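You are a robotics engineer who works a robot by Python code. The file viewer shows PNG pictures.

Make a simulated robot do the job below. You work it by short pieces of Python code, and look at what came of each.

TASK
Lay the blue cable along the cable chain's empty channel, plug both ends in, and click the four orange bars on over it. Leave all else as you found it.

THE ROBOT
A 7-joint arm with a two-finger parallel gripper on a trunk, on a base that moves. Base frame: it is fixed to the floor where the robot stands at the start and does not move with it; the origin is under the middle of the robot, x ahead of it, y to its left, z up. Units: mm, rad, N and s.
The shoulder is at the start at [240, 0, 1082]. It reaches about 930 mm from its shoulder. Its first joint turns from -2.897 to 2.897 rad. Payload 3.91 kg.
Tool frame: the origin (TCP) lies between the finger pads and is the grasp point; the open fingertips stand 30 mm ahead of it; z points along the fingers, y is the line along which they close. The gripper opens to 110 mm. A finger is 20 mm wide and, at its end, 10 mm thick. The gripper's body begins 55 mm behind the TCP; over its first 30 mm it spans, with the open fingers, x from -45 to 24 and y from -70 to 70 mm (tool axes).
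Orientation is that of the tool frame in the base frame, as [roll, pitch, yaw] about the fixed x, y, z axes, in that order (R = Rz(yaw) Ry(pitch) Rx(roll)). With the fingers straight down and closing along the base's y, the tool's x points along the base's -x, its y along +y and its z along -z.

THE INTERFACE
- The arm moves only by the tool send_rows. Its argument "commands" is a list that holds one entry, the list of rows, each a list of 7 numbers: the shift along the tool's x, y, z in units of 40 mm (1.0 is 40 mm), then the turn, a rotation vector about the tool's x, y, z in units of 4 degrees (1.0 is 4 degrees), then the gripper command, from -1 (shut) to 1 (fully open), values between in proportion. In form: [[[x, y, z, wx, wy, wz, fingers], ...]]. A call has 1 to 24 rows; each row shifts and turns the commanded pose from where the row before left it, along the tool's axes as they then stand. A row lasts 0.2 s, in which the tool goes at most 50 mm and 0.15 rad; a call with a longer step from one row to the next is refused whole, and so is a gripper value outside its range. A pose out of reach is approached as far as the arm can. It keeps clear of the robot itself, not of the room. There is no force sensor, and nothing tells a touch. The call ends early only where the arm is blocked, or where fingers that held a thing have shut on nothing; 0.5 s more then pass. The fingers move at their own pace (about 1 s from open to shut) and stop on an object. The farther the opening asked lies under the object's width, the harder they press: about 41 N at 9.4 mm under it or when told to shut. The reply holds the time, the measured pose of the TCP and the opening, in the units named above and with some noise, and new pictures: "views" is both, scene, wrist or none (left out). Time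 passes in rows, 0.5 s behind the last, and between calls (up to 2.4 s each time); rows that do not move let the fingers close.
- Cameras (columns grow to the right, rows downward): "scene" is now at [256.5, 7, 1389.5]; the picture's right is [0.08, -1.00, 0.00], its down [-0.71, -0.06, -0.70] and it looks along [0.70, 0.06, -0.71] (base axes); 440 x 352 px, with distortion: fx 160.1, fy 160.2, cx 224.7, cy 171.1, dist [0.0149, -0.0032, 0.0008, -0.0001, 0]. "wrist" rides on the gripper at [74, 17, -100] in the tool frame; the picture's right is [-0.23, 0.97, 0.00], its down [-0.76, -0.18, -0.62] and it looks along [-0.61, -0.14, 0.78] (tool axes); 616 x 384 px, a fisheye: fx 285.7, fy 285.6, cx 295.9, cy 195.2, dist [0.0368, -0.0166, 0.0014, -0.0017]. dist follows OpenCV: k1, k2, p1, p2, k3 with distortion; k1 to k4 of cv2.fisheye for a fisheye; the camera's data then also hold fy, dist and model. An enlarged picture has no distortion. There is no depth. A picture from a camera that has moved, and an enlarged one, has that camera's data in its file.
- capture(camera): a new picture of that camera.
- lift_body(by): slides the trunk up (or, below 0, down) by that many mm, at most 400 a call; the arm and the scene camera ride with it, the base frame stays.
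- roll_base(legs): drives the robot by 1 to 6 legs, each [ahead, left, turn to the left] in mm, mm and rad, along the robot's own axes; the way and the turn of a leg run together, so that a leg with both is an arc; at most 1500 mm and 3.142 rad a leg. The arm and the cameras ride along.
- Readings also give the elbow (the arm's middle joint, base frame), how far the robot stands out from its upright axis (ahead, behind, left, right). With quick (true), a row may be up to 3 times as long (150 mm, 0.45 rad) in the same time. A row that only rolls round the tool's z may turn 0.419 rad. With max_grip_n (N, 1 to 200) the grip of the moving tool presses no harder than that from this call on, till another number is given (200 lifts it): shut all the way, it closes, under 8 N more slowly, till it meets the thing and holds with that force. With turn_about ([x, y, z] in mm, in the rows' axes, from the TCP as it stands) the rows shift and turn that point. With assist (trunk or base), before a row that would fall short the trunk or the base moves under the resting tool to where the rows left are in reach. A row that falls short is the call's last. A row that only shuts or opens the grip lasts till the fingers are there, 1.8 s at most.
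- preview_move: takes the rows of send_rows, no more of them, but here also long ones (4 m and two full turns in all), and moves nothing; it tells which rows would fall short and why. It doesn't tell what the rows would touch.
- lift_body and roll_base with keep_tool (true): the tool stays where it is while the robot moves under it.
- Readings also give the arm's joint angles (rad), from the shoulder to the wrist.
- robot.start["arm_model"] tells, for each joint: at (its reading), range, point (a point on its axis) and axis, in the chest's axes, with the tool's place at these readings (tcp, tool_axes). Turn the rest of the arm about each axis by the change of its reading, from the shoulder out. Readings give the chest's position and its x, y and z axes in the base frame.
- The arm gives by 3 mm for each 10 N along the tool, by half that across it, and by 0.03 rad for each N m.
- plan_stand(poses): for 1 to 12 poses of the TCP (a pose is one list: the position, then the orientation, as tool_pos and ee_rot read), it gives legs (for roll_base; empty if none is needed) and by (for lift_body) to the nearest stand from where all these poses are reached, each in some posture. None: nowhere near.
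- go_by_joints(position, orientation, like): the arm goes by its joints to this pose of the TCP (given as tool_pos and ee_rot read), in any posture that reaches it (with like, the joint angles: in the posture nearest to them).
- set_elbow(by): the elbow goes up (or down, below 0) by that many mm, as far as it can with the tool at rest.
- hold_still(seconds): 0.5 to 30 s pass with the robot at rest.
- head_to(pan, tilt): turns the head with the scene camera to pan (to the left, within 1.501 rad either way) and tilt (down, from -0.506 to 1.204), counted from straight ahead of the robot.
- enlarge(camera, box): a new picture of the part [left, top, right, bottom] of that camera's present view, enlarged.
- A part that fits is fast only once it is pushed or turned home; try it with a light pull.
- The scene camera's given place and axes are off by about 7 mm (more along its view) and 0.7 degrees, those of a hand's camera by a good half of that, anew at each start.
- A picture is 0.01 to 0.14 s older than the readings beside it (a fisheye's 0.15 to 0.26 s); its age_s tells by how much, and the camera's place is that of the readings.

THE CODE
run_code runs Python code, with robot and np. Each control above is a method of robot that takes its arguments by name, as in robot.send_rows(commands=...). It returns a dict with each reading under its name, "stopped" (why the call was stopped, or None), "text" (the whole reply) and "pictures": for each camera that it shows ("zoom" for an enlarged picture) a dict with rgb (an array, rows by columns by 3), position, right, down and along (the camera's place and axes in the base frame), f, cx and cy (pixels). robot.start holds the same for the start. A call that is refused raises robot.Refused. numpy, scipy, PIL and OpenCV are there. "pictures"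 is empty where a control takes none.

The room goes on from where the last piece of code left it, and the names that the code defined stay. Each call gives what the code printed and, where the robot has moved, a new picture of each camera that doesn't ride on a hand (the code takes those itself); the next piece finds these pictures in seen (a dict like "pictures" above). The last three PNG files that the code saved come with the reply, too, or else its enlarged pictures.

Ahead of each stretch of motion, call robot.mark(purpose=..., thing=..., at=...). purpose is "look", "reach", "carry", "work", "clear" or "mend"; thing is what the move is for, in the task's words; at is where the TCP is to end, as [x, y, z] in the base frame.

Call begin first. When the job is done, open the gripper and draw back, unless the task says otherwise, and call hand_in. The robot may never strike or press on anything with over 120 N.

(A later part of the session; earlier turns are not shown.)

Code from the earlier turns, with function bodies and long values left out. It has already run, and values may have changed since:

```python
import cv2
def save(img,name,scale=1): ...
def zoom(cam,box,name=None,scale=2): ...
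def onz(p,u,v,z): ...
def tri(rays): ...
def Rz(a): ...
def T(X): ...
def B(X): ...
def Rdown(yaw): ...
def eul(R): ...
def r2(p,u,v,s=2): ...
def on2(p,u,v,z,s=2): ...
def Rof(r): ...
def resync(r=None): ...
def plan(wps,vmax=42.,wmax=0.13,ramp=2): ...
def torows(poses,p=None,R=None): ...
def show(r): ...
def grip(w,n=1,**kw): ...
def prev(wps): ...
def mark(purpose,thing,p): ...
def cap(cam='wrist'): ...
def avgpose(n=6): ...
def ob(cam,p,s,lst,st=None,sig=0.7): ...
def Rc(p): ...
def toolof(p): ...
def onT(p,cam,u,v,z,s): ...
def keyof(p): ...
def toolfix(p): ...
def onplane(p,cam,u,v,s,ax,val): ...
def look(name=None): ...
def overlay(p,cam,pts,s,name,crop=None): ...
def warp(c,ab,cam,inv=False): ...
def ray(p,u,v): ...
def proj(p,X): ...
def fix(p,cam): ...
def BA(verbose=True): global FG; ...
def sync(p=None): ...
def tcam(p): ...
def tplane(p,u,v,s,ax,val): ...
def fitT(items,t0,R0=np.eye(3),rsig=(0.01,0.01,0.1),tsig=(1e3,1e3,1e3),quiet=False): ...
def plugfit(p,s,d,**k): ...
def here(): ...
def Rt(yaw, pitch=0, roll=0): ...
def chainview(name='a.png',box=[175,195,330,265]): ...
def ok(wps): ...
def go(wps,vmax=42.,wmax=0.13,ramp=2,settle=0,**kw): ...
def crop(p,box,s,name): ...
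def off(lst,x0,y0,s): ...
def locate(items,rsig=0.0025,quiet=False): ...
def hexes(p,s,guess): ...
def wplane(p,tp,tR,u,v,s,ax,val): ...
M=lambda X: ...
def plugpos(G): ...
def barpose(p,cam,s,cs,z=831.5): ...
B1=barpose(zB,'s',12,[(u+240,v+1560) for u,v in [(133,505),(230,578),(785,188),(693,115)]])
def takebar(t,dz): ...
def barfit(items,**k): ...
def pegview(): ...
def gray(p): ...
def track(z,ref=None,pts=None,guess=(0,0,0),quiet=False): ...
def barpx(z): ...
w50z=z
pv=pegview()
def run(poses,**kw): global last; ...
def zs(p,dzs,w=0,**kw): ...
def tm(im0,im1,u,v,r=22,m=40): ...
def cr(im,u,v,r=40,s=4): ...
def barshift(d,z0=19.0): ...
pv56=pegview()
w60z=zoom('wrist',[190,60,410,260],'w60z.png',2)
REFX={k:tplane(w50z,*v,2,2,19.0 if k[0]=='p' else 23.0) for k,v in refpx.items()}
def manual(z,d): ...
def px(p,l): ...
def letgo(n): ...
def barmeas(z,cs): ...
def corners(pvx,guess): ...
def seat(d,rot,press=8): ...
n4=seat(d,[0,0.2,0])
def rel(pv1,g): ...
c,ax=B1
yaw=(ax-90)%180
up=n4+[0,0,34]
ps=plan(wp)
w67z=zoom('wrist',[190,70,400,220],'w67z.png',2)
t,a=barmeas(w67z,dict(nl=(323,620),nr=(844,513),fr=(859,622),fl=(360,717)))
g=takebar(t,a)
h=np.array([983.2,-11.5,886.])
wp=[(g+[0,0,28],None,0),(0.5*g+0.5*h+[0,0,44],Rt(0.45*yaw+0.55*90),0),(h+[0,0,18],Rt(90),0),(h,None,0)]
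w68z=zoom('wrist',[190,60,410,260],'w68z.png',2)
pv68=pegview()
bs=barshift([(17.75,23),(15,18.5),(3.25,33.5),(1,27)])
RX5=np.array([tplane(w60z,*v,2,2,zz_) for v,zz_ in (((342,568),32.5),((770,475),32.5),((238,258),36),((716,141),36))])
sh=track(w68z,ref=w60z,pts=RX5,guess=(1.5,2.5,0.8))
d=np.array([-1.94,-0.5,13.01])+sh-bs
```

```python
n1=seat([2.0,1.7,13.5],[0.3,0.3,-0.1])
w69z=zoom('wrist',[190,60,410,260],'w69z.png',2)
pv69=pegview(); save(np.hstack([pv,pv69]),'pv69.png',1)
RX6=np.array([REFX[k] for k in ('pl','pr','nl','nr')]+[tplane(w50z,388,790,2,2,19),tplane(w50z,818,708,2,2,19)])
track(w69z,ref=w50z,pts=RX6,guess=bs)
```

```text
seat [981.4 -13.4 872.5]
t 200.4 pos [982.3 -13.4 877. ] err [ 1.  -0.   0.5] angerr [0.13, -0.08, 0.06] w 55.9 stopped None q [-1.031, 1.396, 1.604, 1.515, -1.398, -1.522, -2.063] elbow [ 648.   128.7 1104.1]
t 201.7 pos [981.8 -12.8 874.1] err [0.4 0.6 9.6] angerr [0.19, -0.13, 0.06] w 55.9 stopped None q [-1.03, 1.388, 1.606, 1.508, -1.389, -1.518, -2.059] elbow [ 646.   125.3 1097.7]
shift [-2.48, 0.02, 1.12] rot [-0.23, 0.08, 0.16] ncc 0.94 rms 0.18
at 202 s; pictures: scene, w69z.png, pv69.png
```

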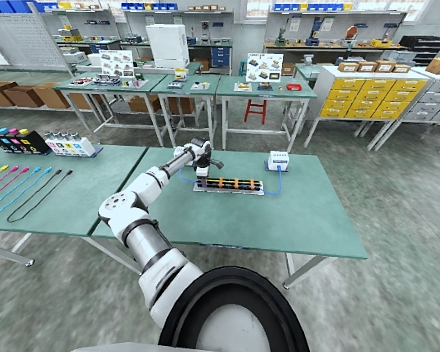

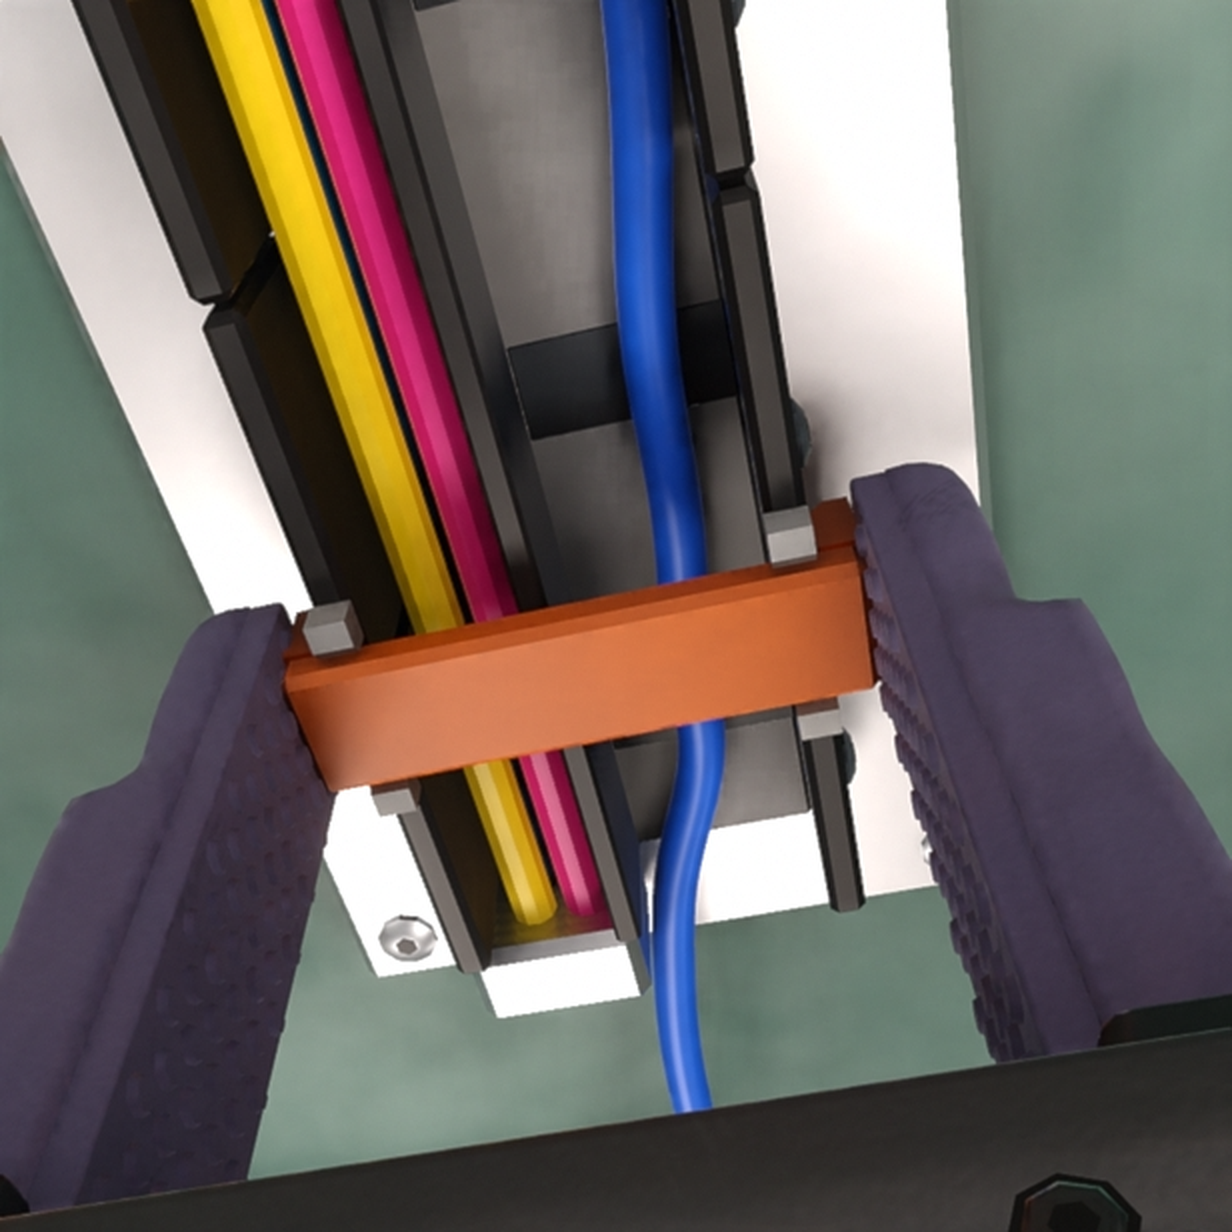

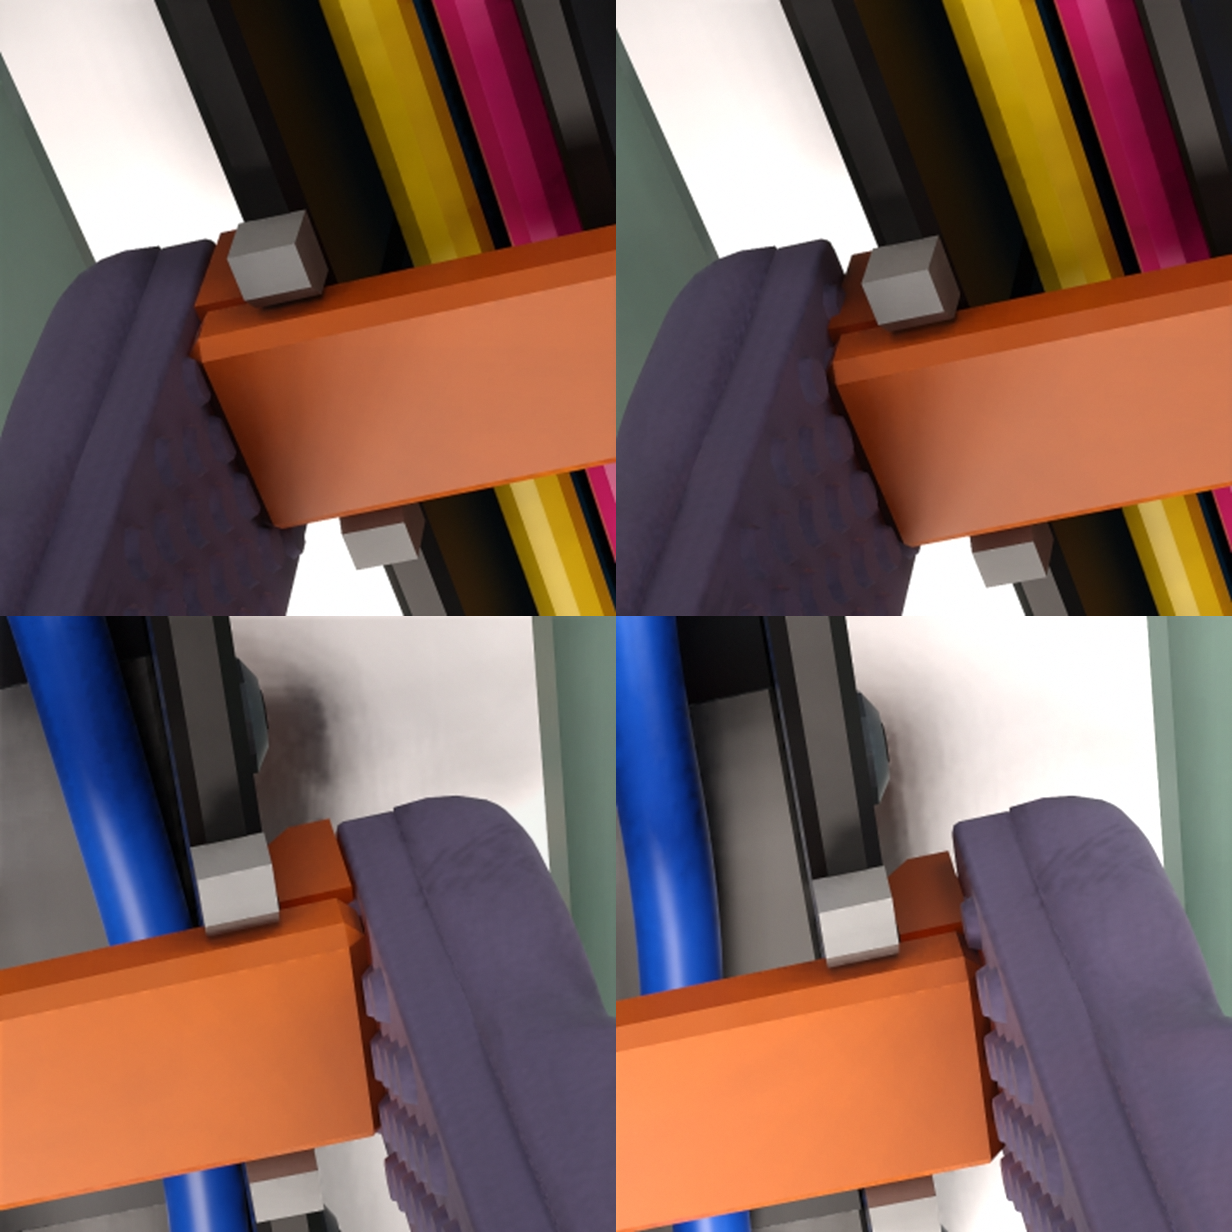

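```python
letgo(n1)
pv70=pegview(); save(np.hstack([pv56,pv70]),'pv70.png',1)
```

```text
t 202.4 pos [981.9 -12.8 874.1] err [0.5 0.6 3.1] angerr [0.19, -0.08, 0.06] w 55.9 stopped None q [-1.031, 1.389, 1.604, 1.51, -1.389, -1.522, -2.061] elbow [ 646.   125.3 1097.7]
t 203.4 pos [980.5 -14.6 872.2] err [-0.8 -1.2  1.2] angerr [0.19, -0.08, 0.06] w 69.7 stopped None q [-1.031, 1.386, 1.606, 1.515, -1.386, -1.52, -2.065] elbow [ 647.5  123.3 1100. ]
at 203 s; pictures: scene, pv70.png
```

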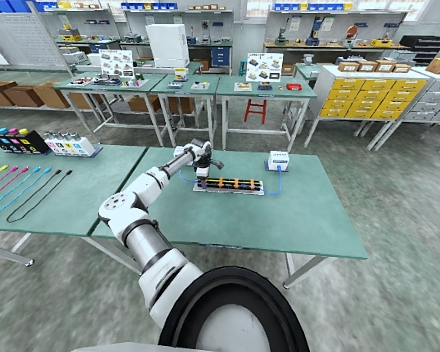

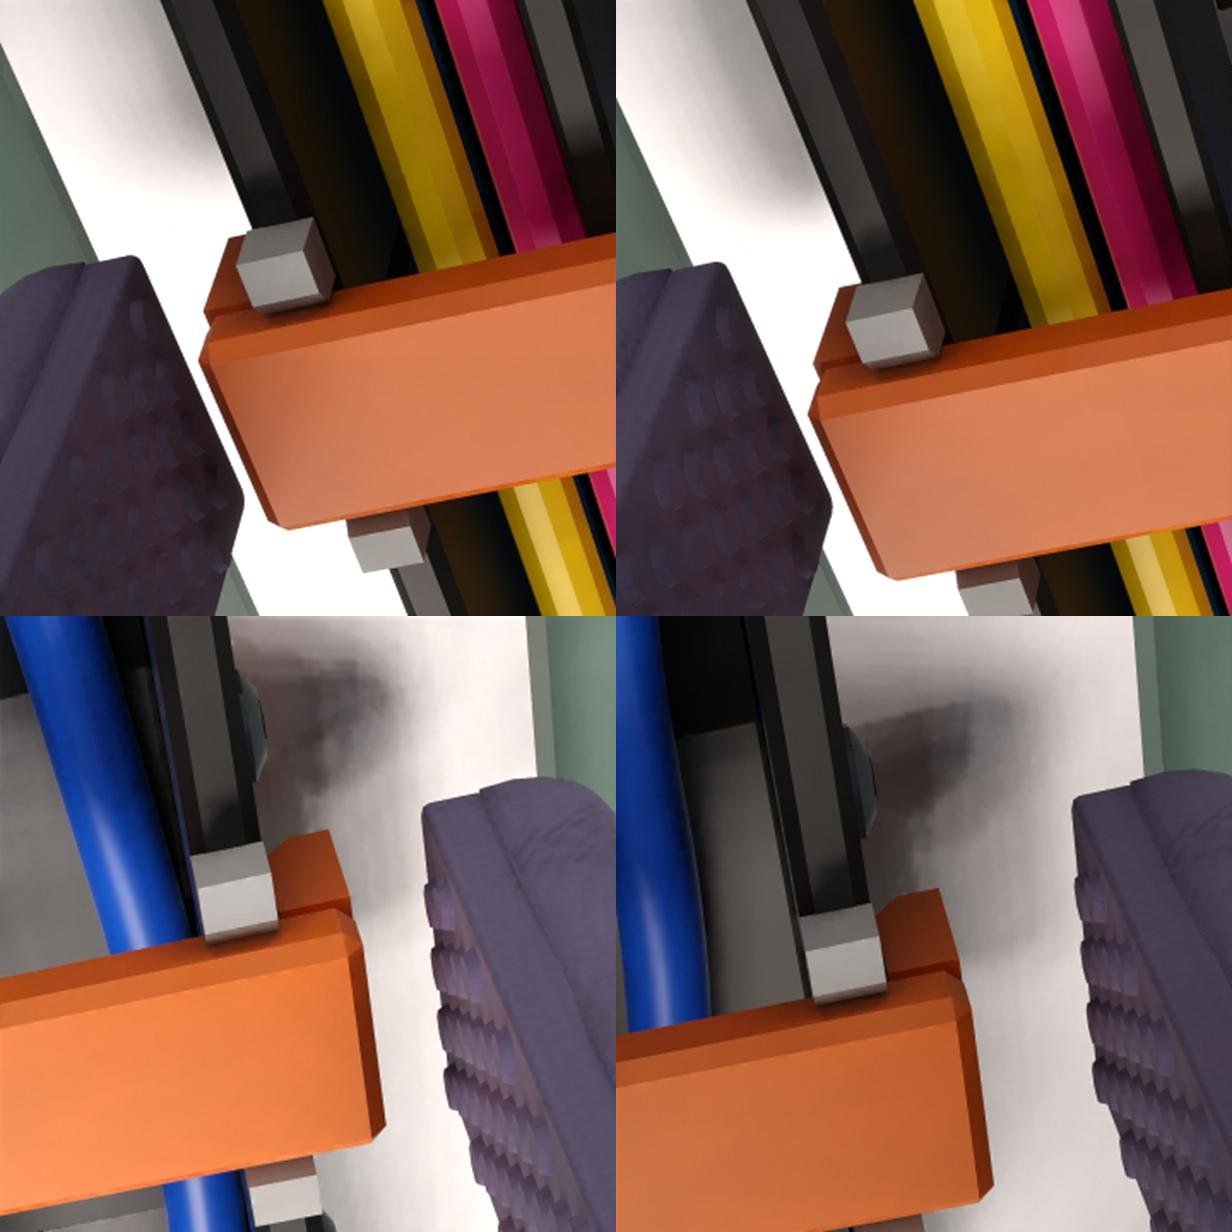

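```python
e=np.array([830,130,985.])
wp=[(n1+[0,0,45],None,85),(e,None,110)]
assert ok(wp)
mark('clear','orange bar',e)
go(wp,settle=2)
s71=zoom('scene',[165,135,300,210],'s71.png',3)
w71=cap('wrist'); save(w71['rgb'],'w71.png',2)
s71b=zoom('scene',[188,165,270,205],'s71b.png',3)
```

```text
t 206.0 pos [829.9 129.5 983.9] err [-0.1 -0.5 -1.1] angerr [-0.22, -0.19, 0.01] w 108.9 stopped None q [-1.555, 1.51, 1.466, 1.85, -1.545, -1.677, -1.864] elbow [ 471.5  195.9 1150.1]
at 206 s; pictures: scene, s71.png, w71.png, s71b.png
```

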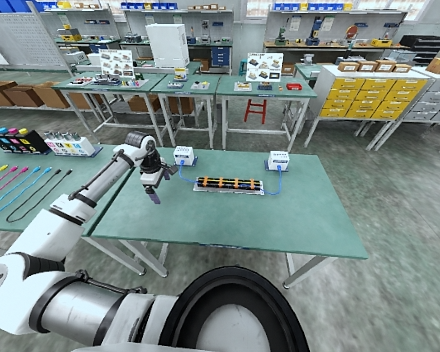

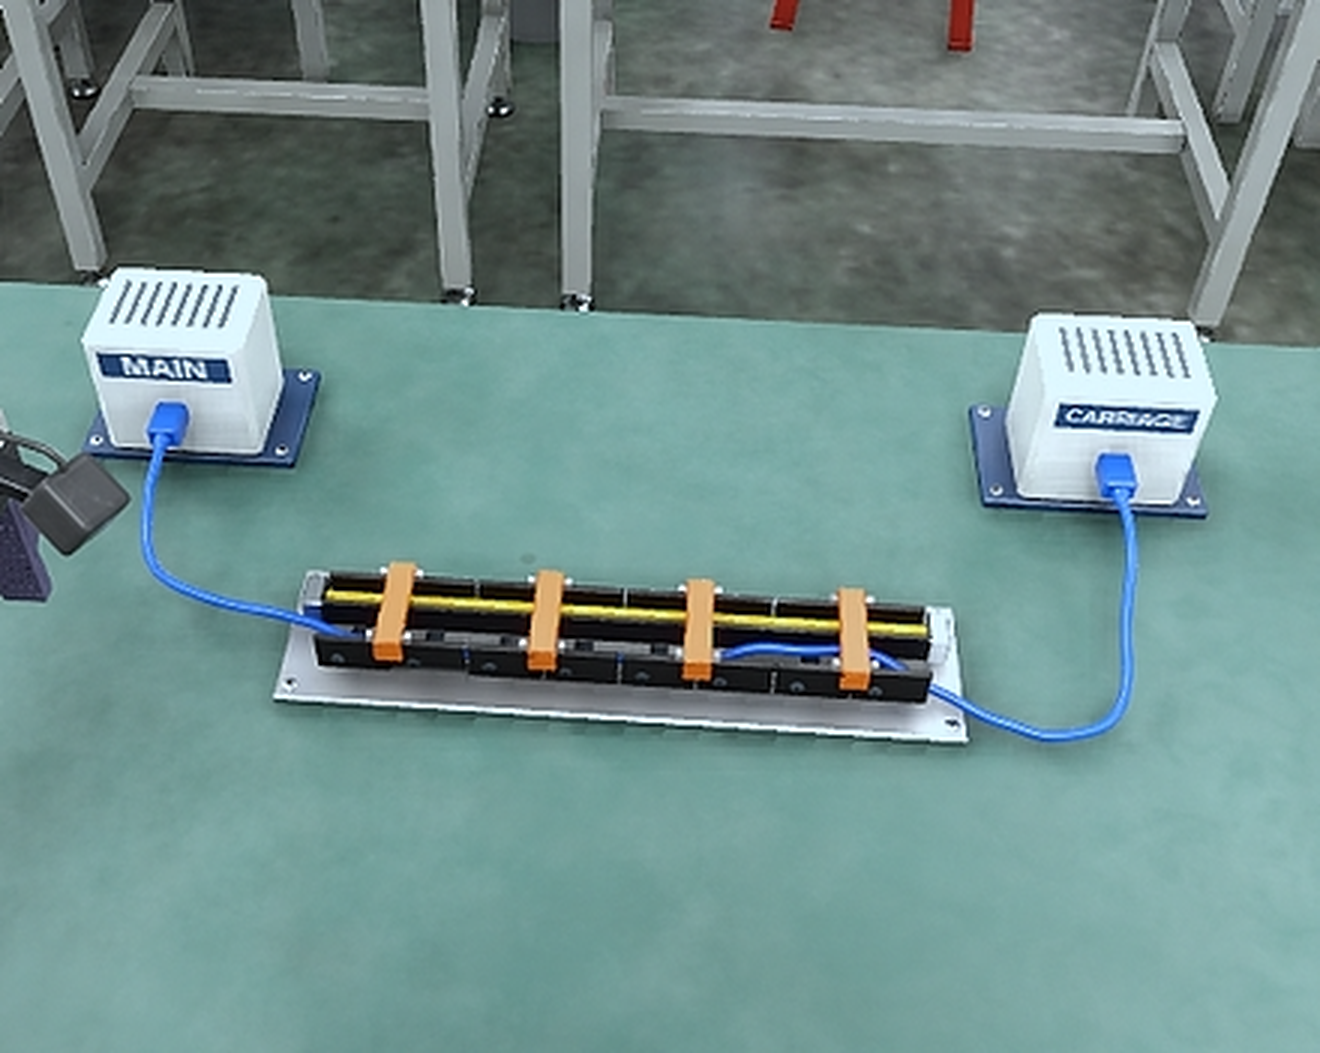

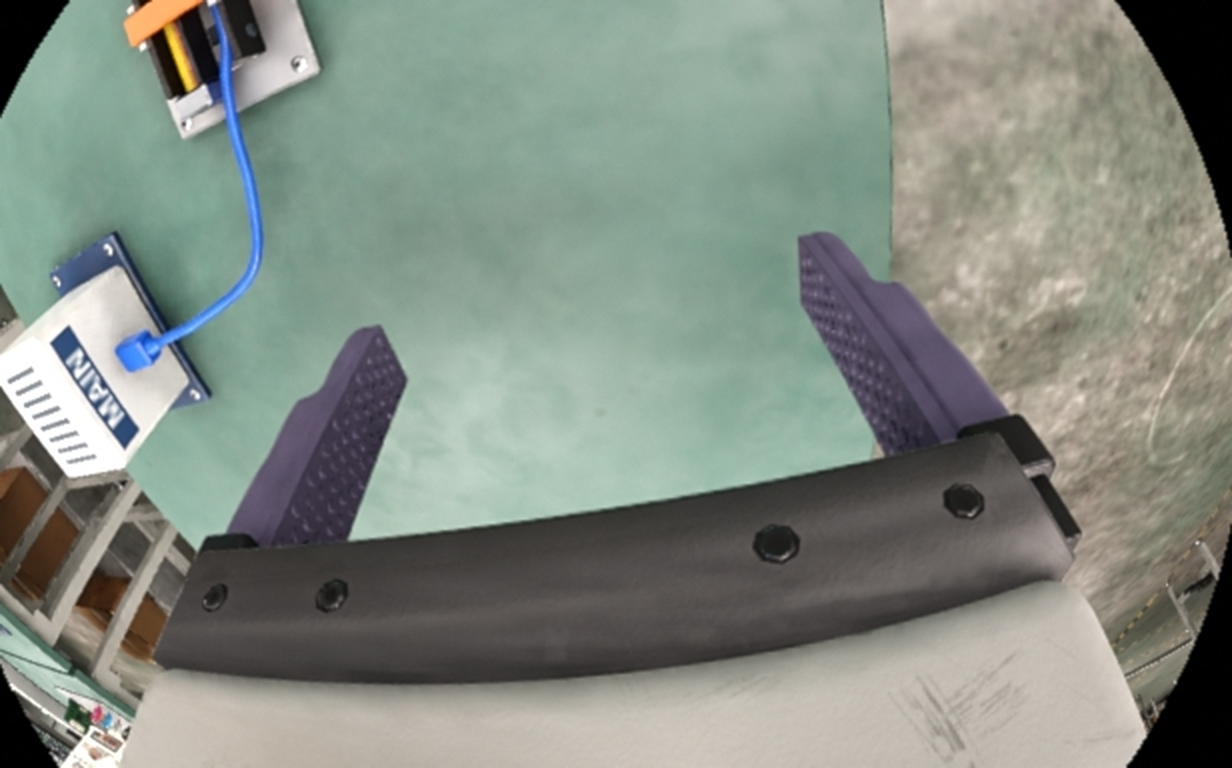

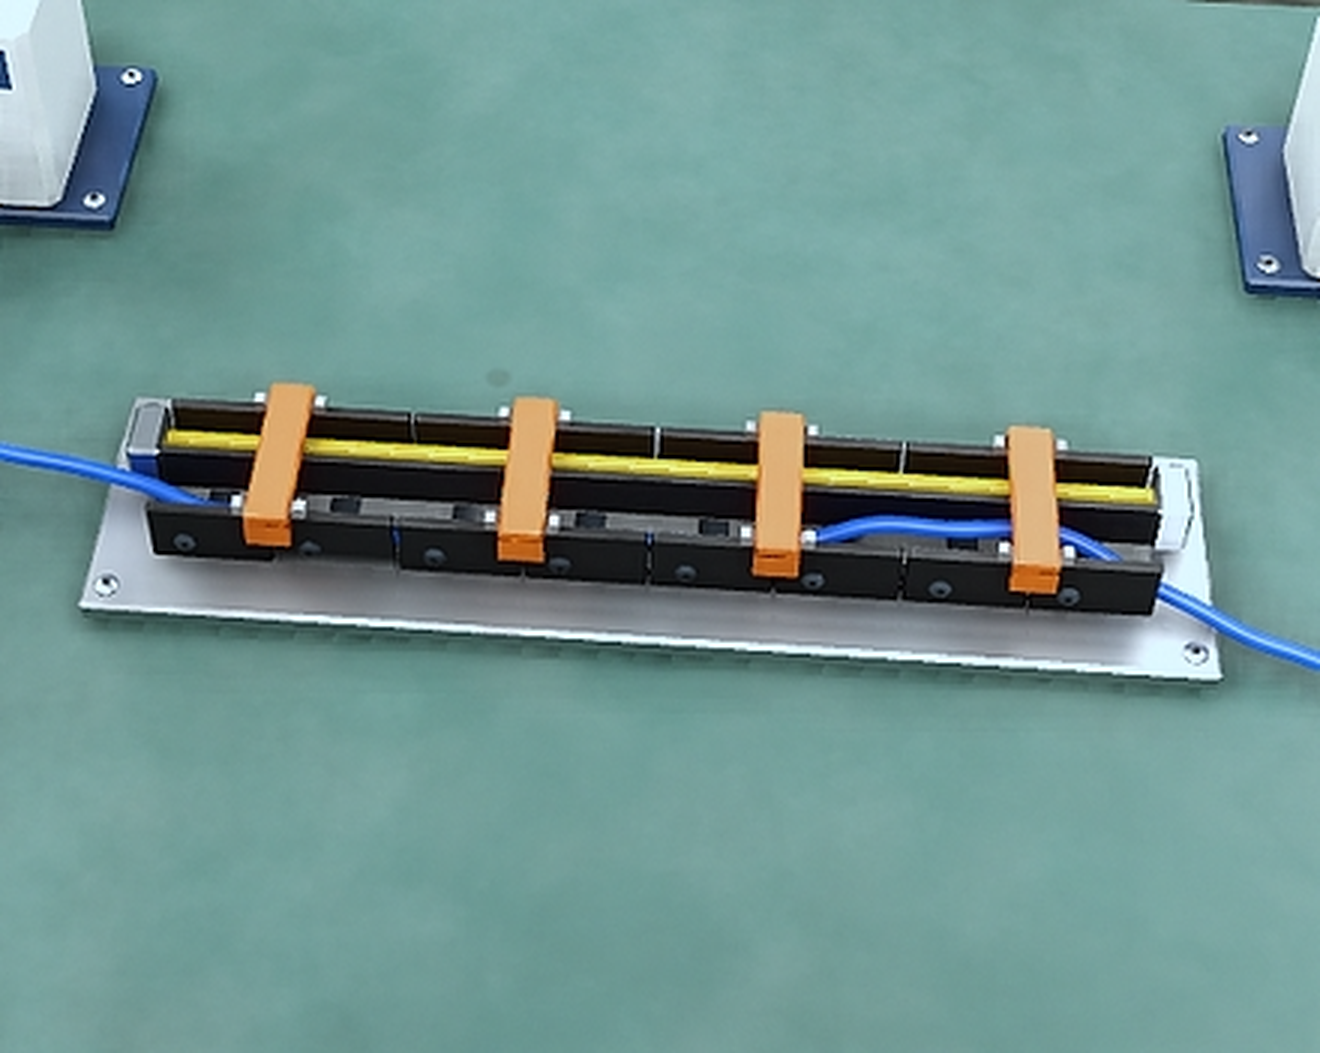

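```python
a=zoom('wrist',[40,150,100,200]);b=zoom('scene',[245,135,315,191])
save(np.hstack([a['rgb'],cv2.resize(b['rgb'][76:276,120:320],(616,616),interpolation=cv2.INTER_CUBIC)]),'plugs.png',1)
```

```text
at 206 s; pictures: plugs.png
```

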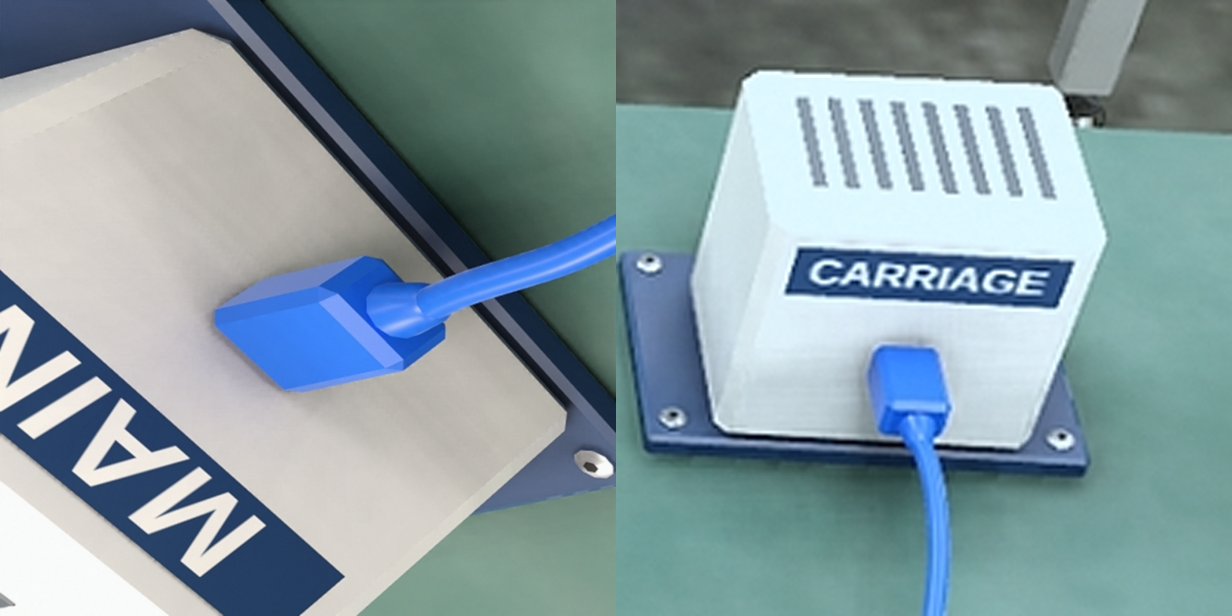

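Request:
hand_in()

```text
Handed in.
```

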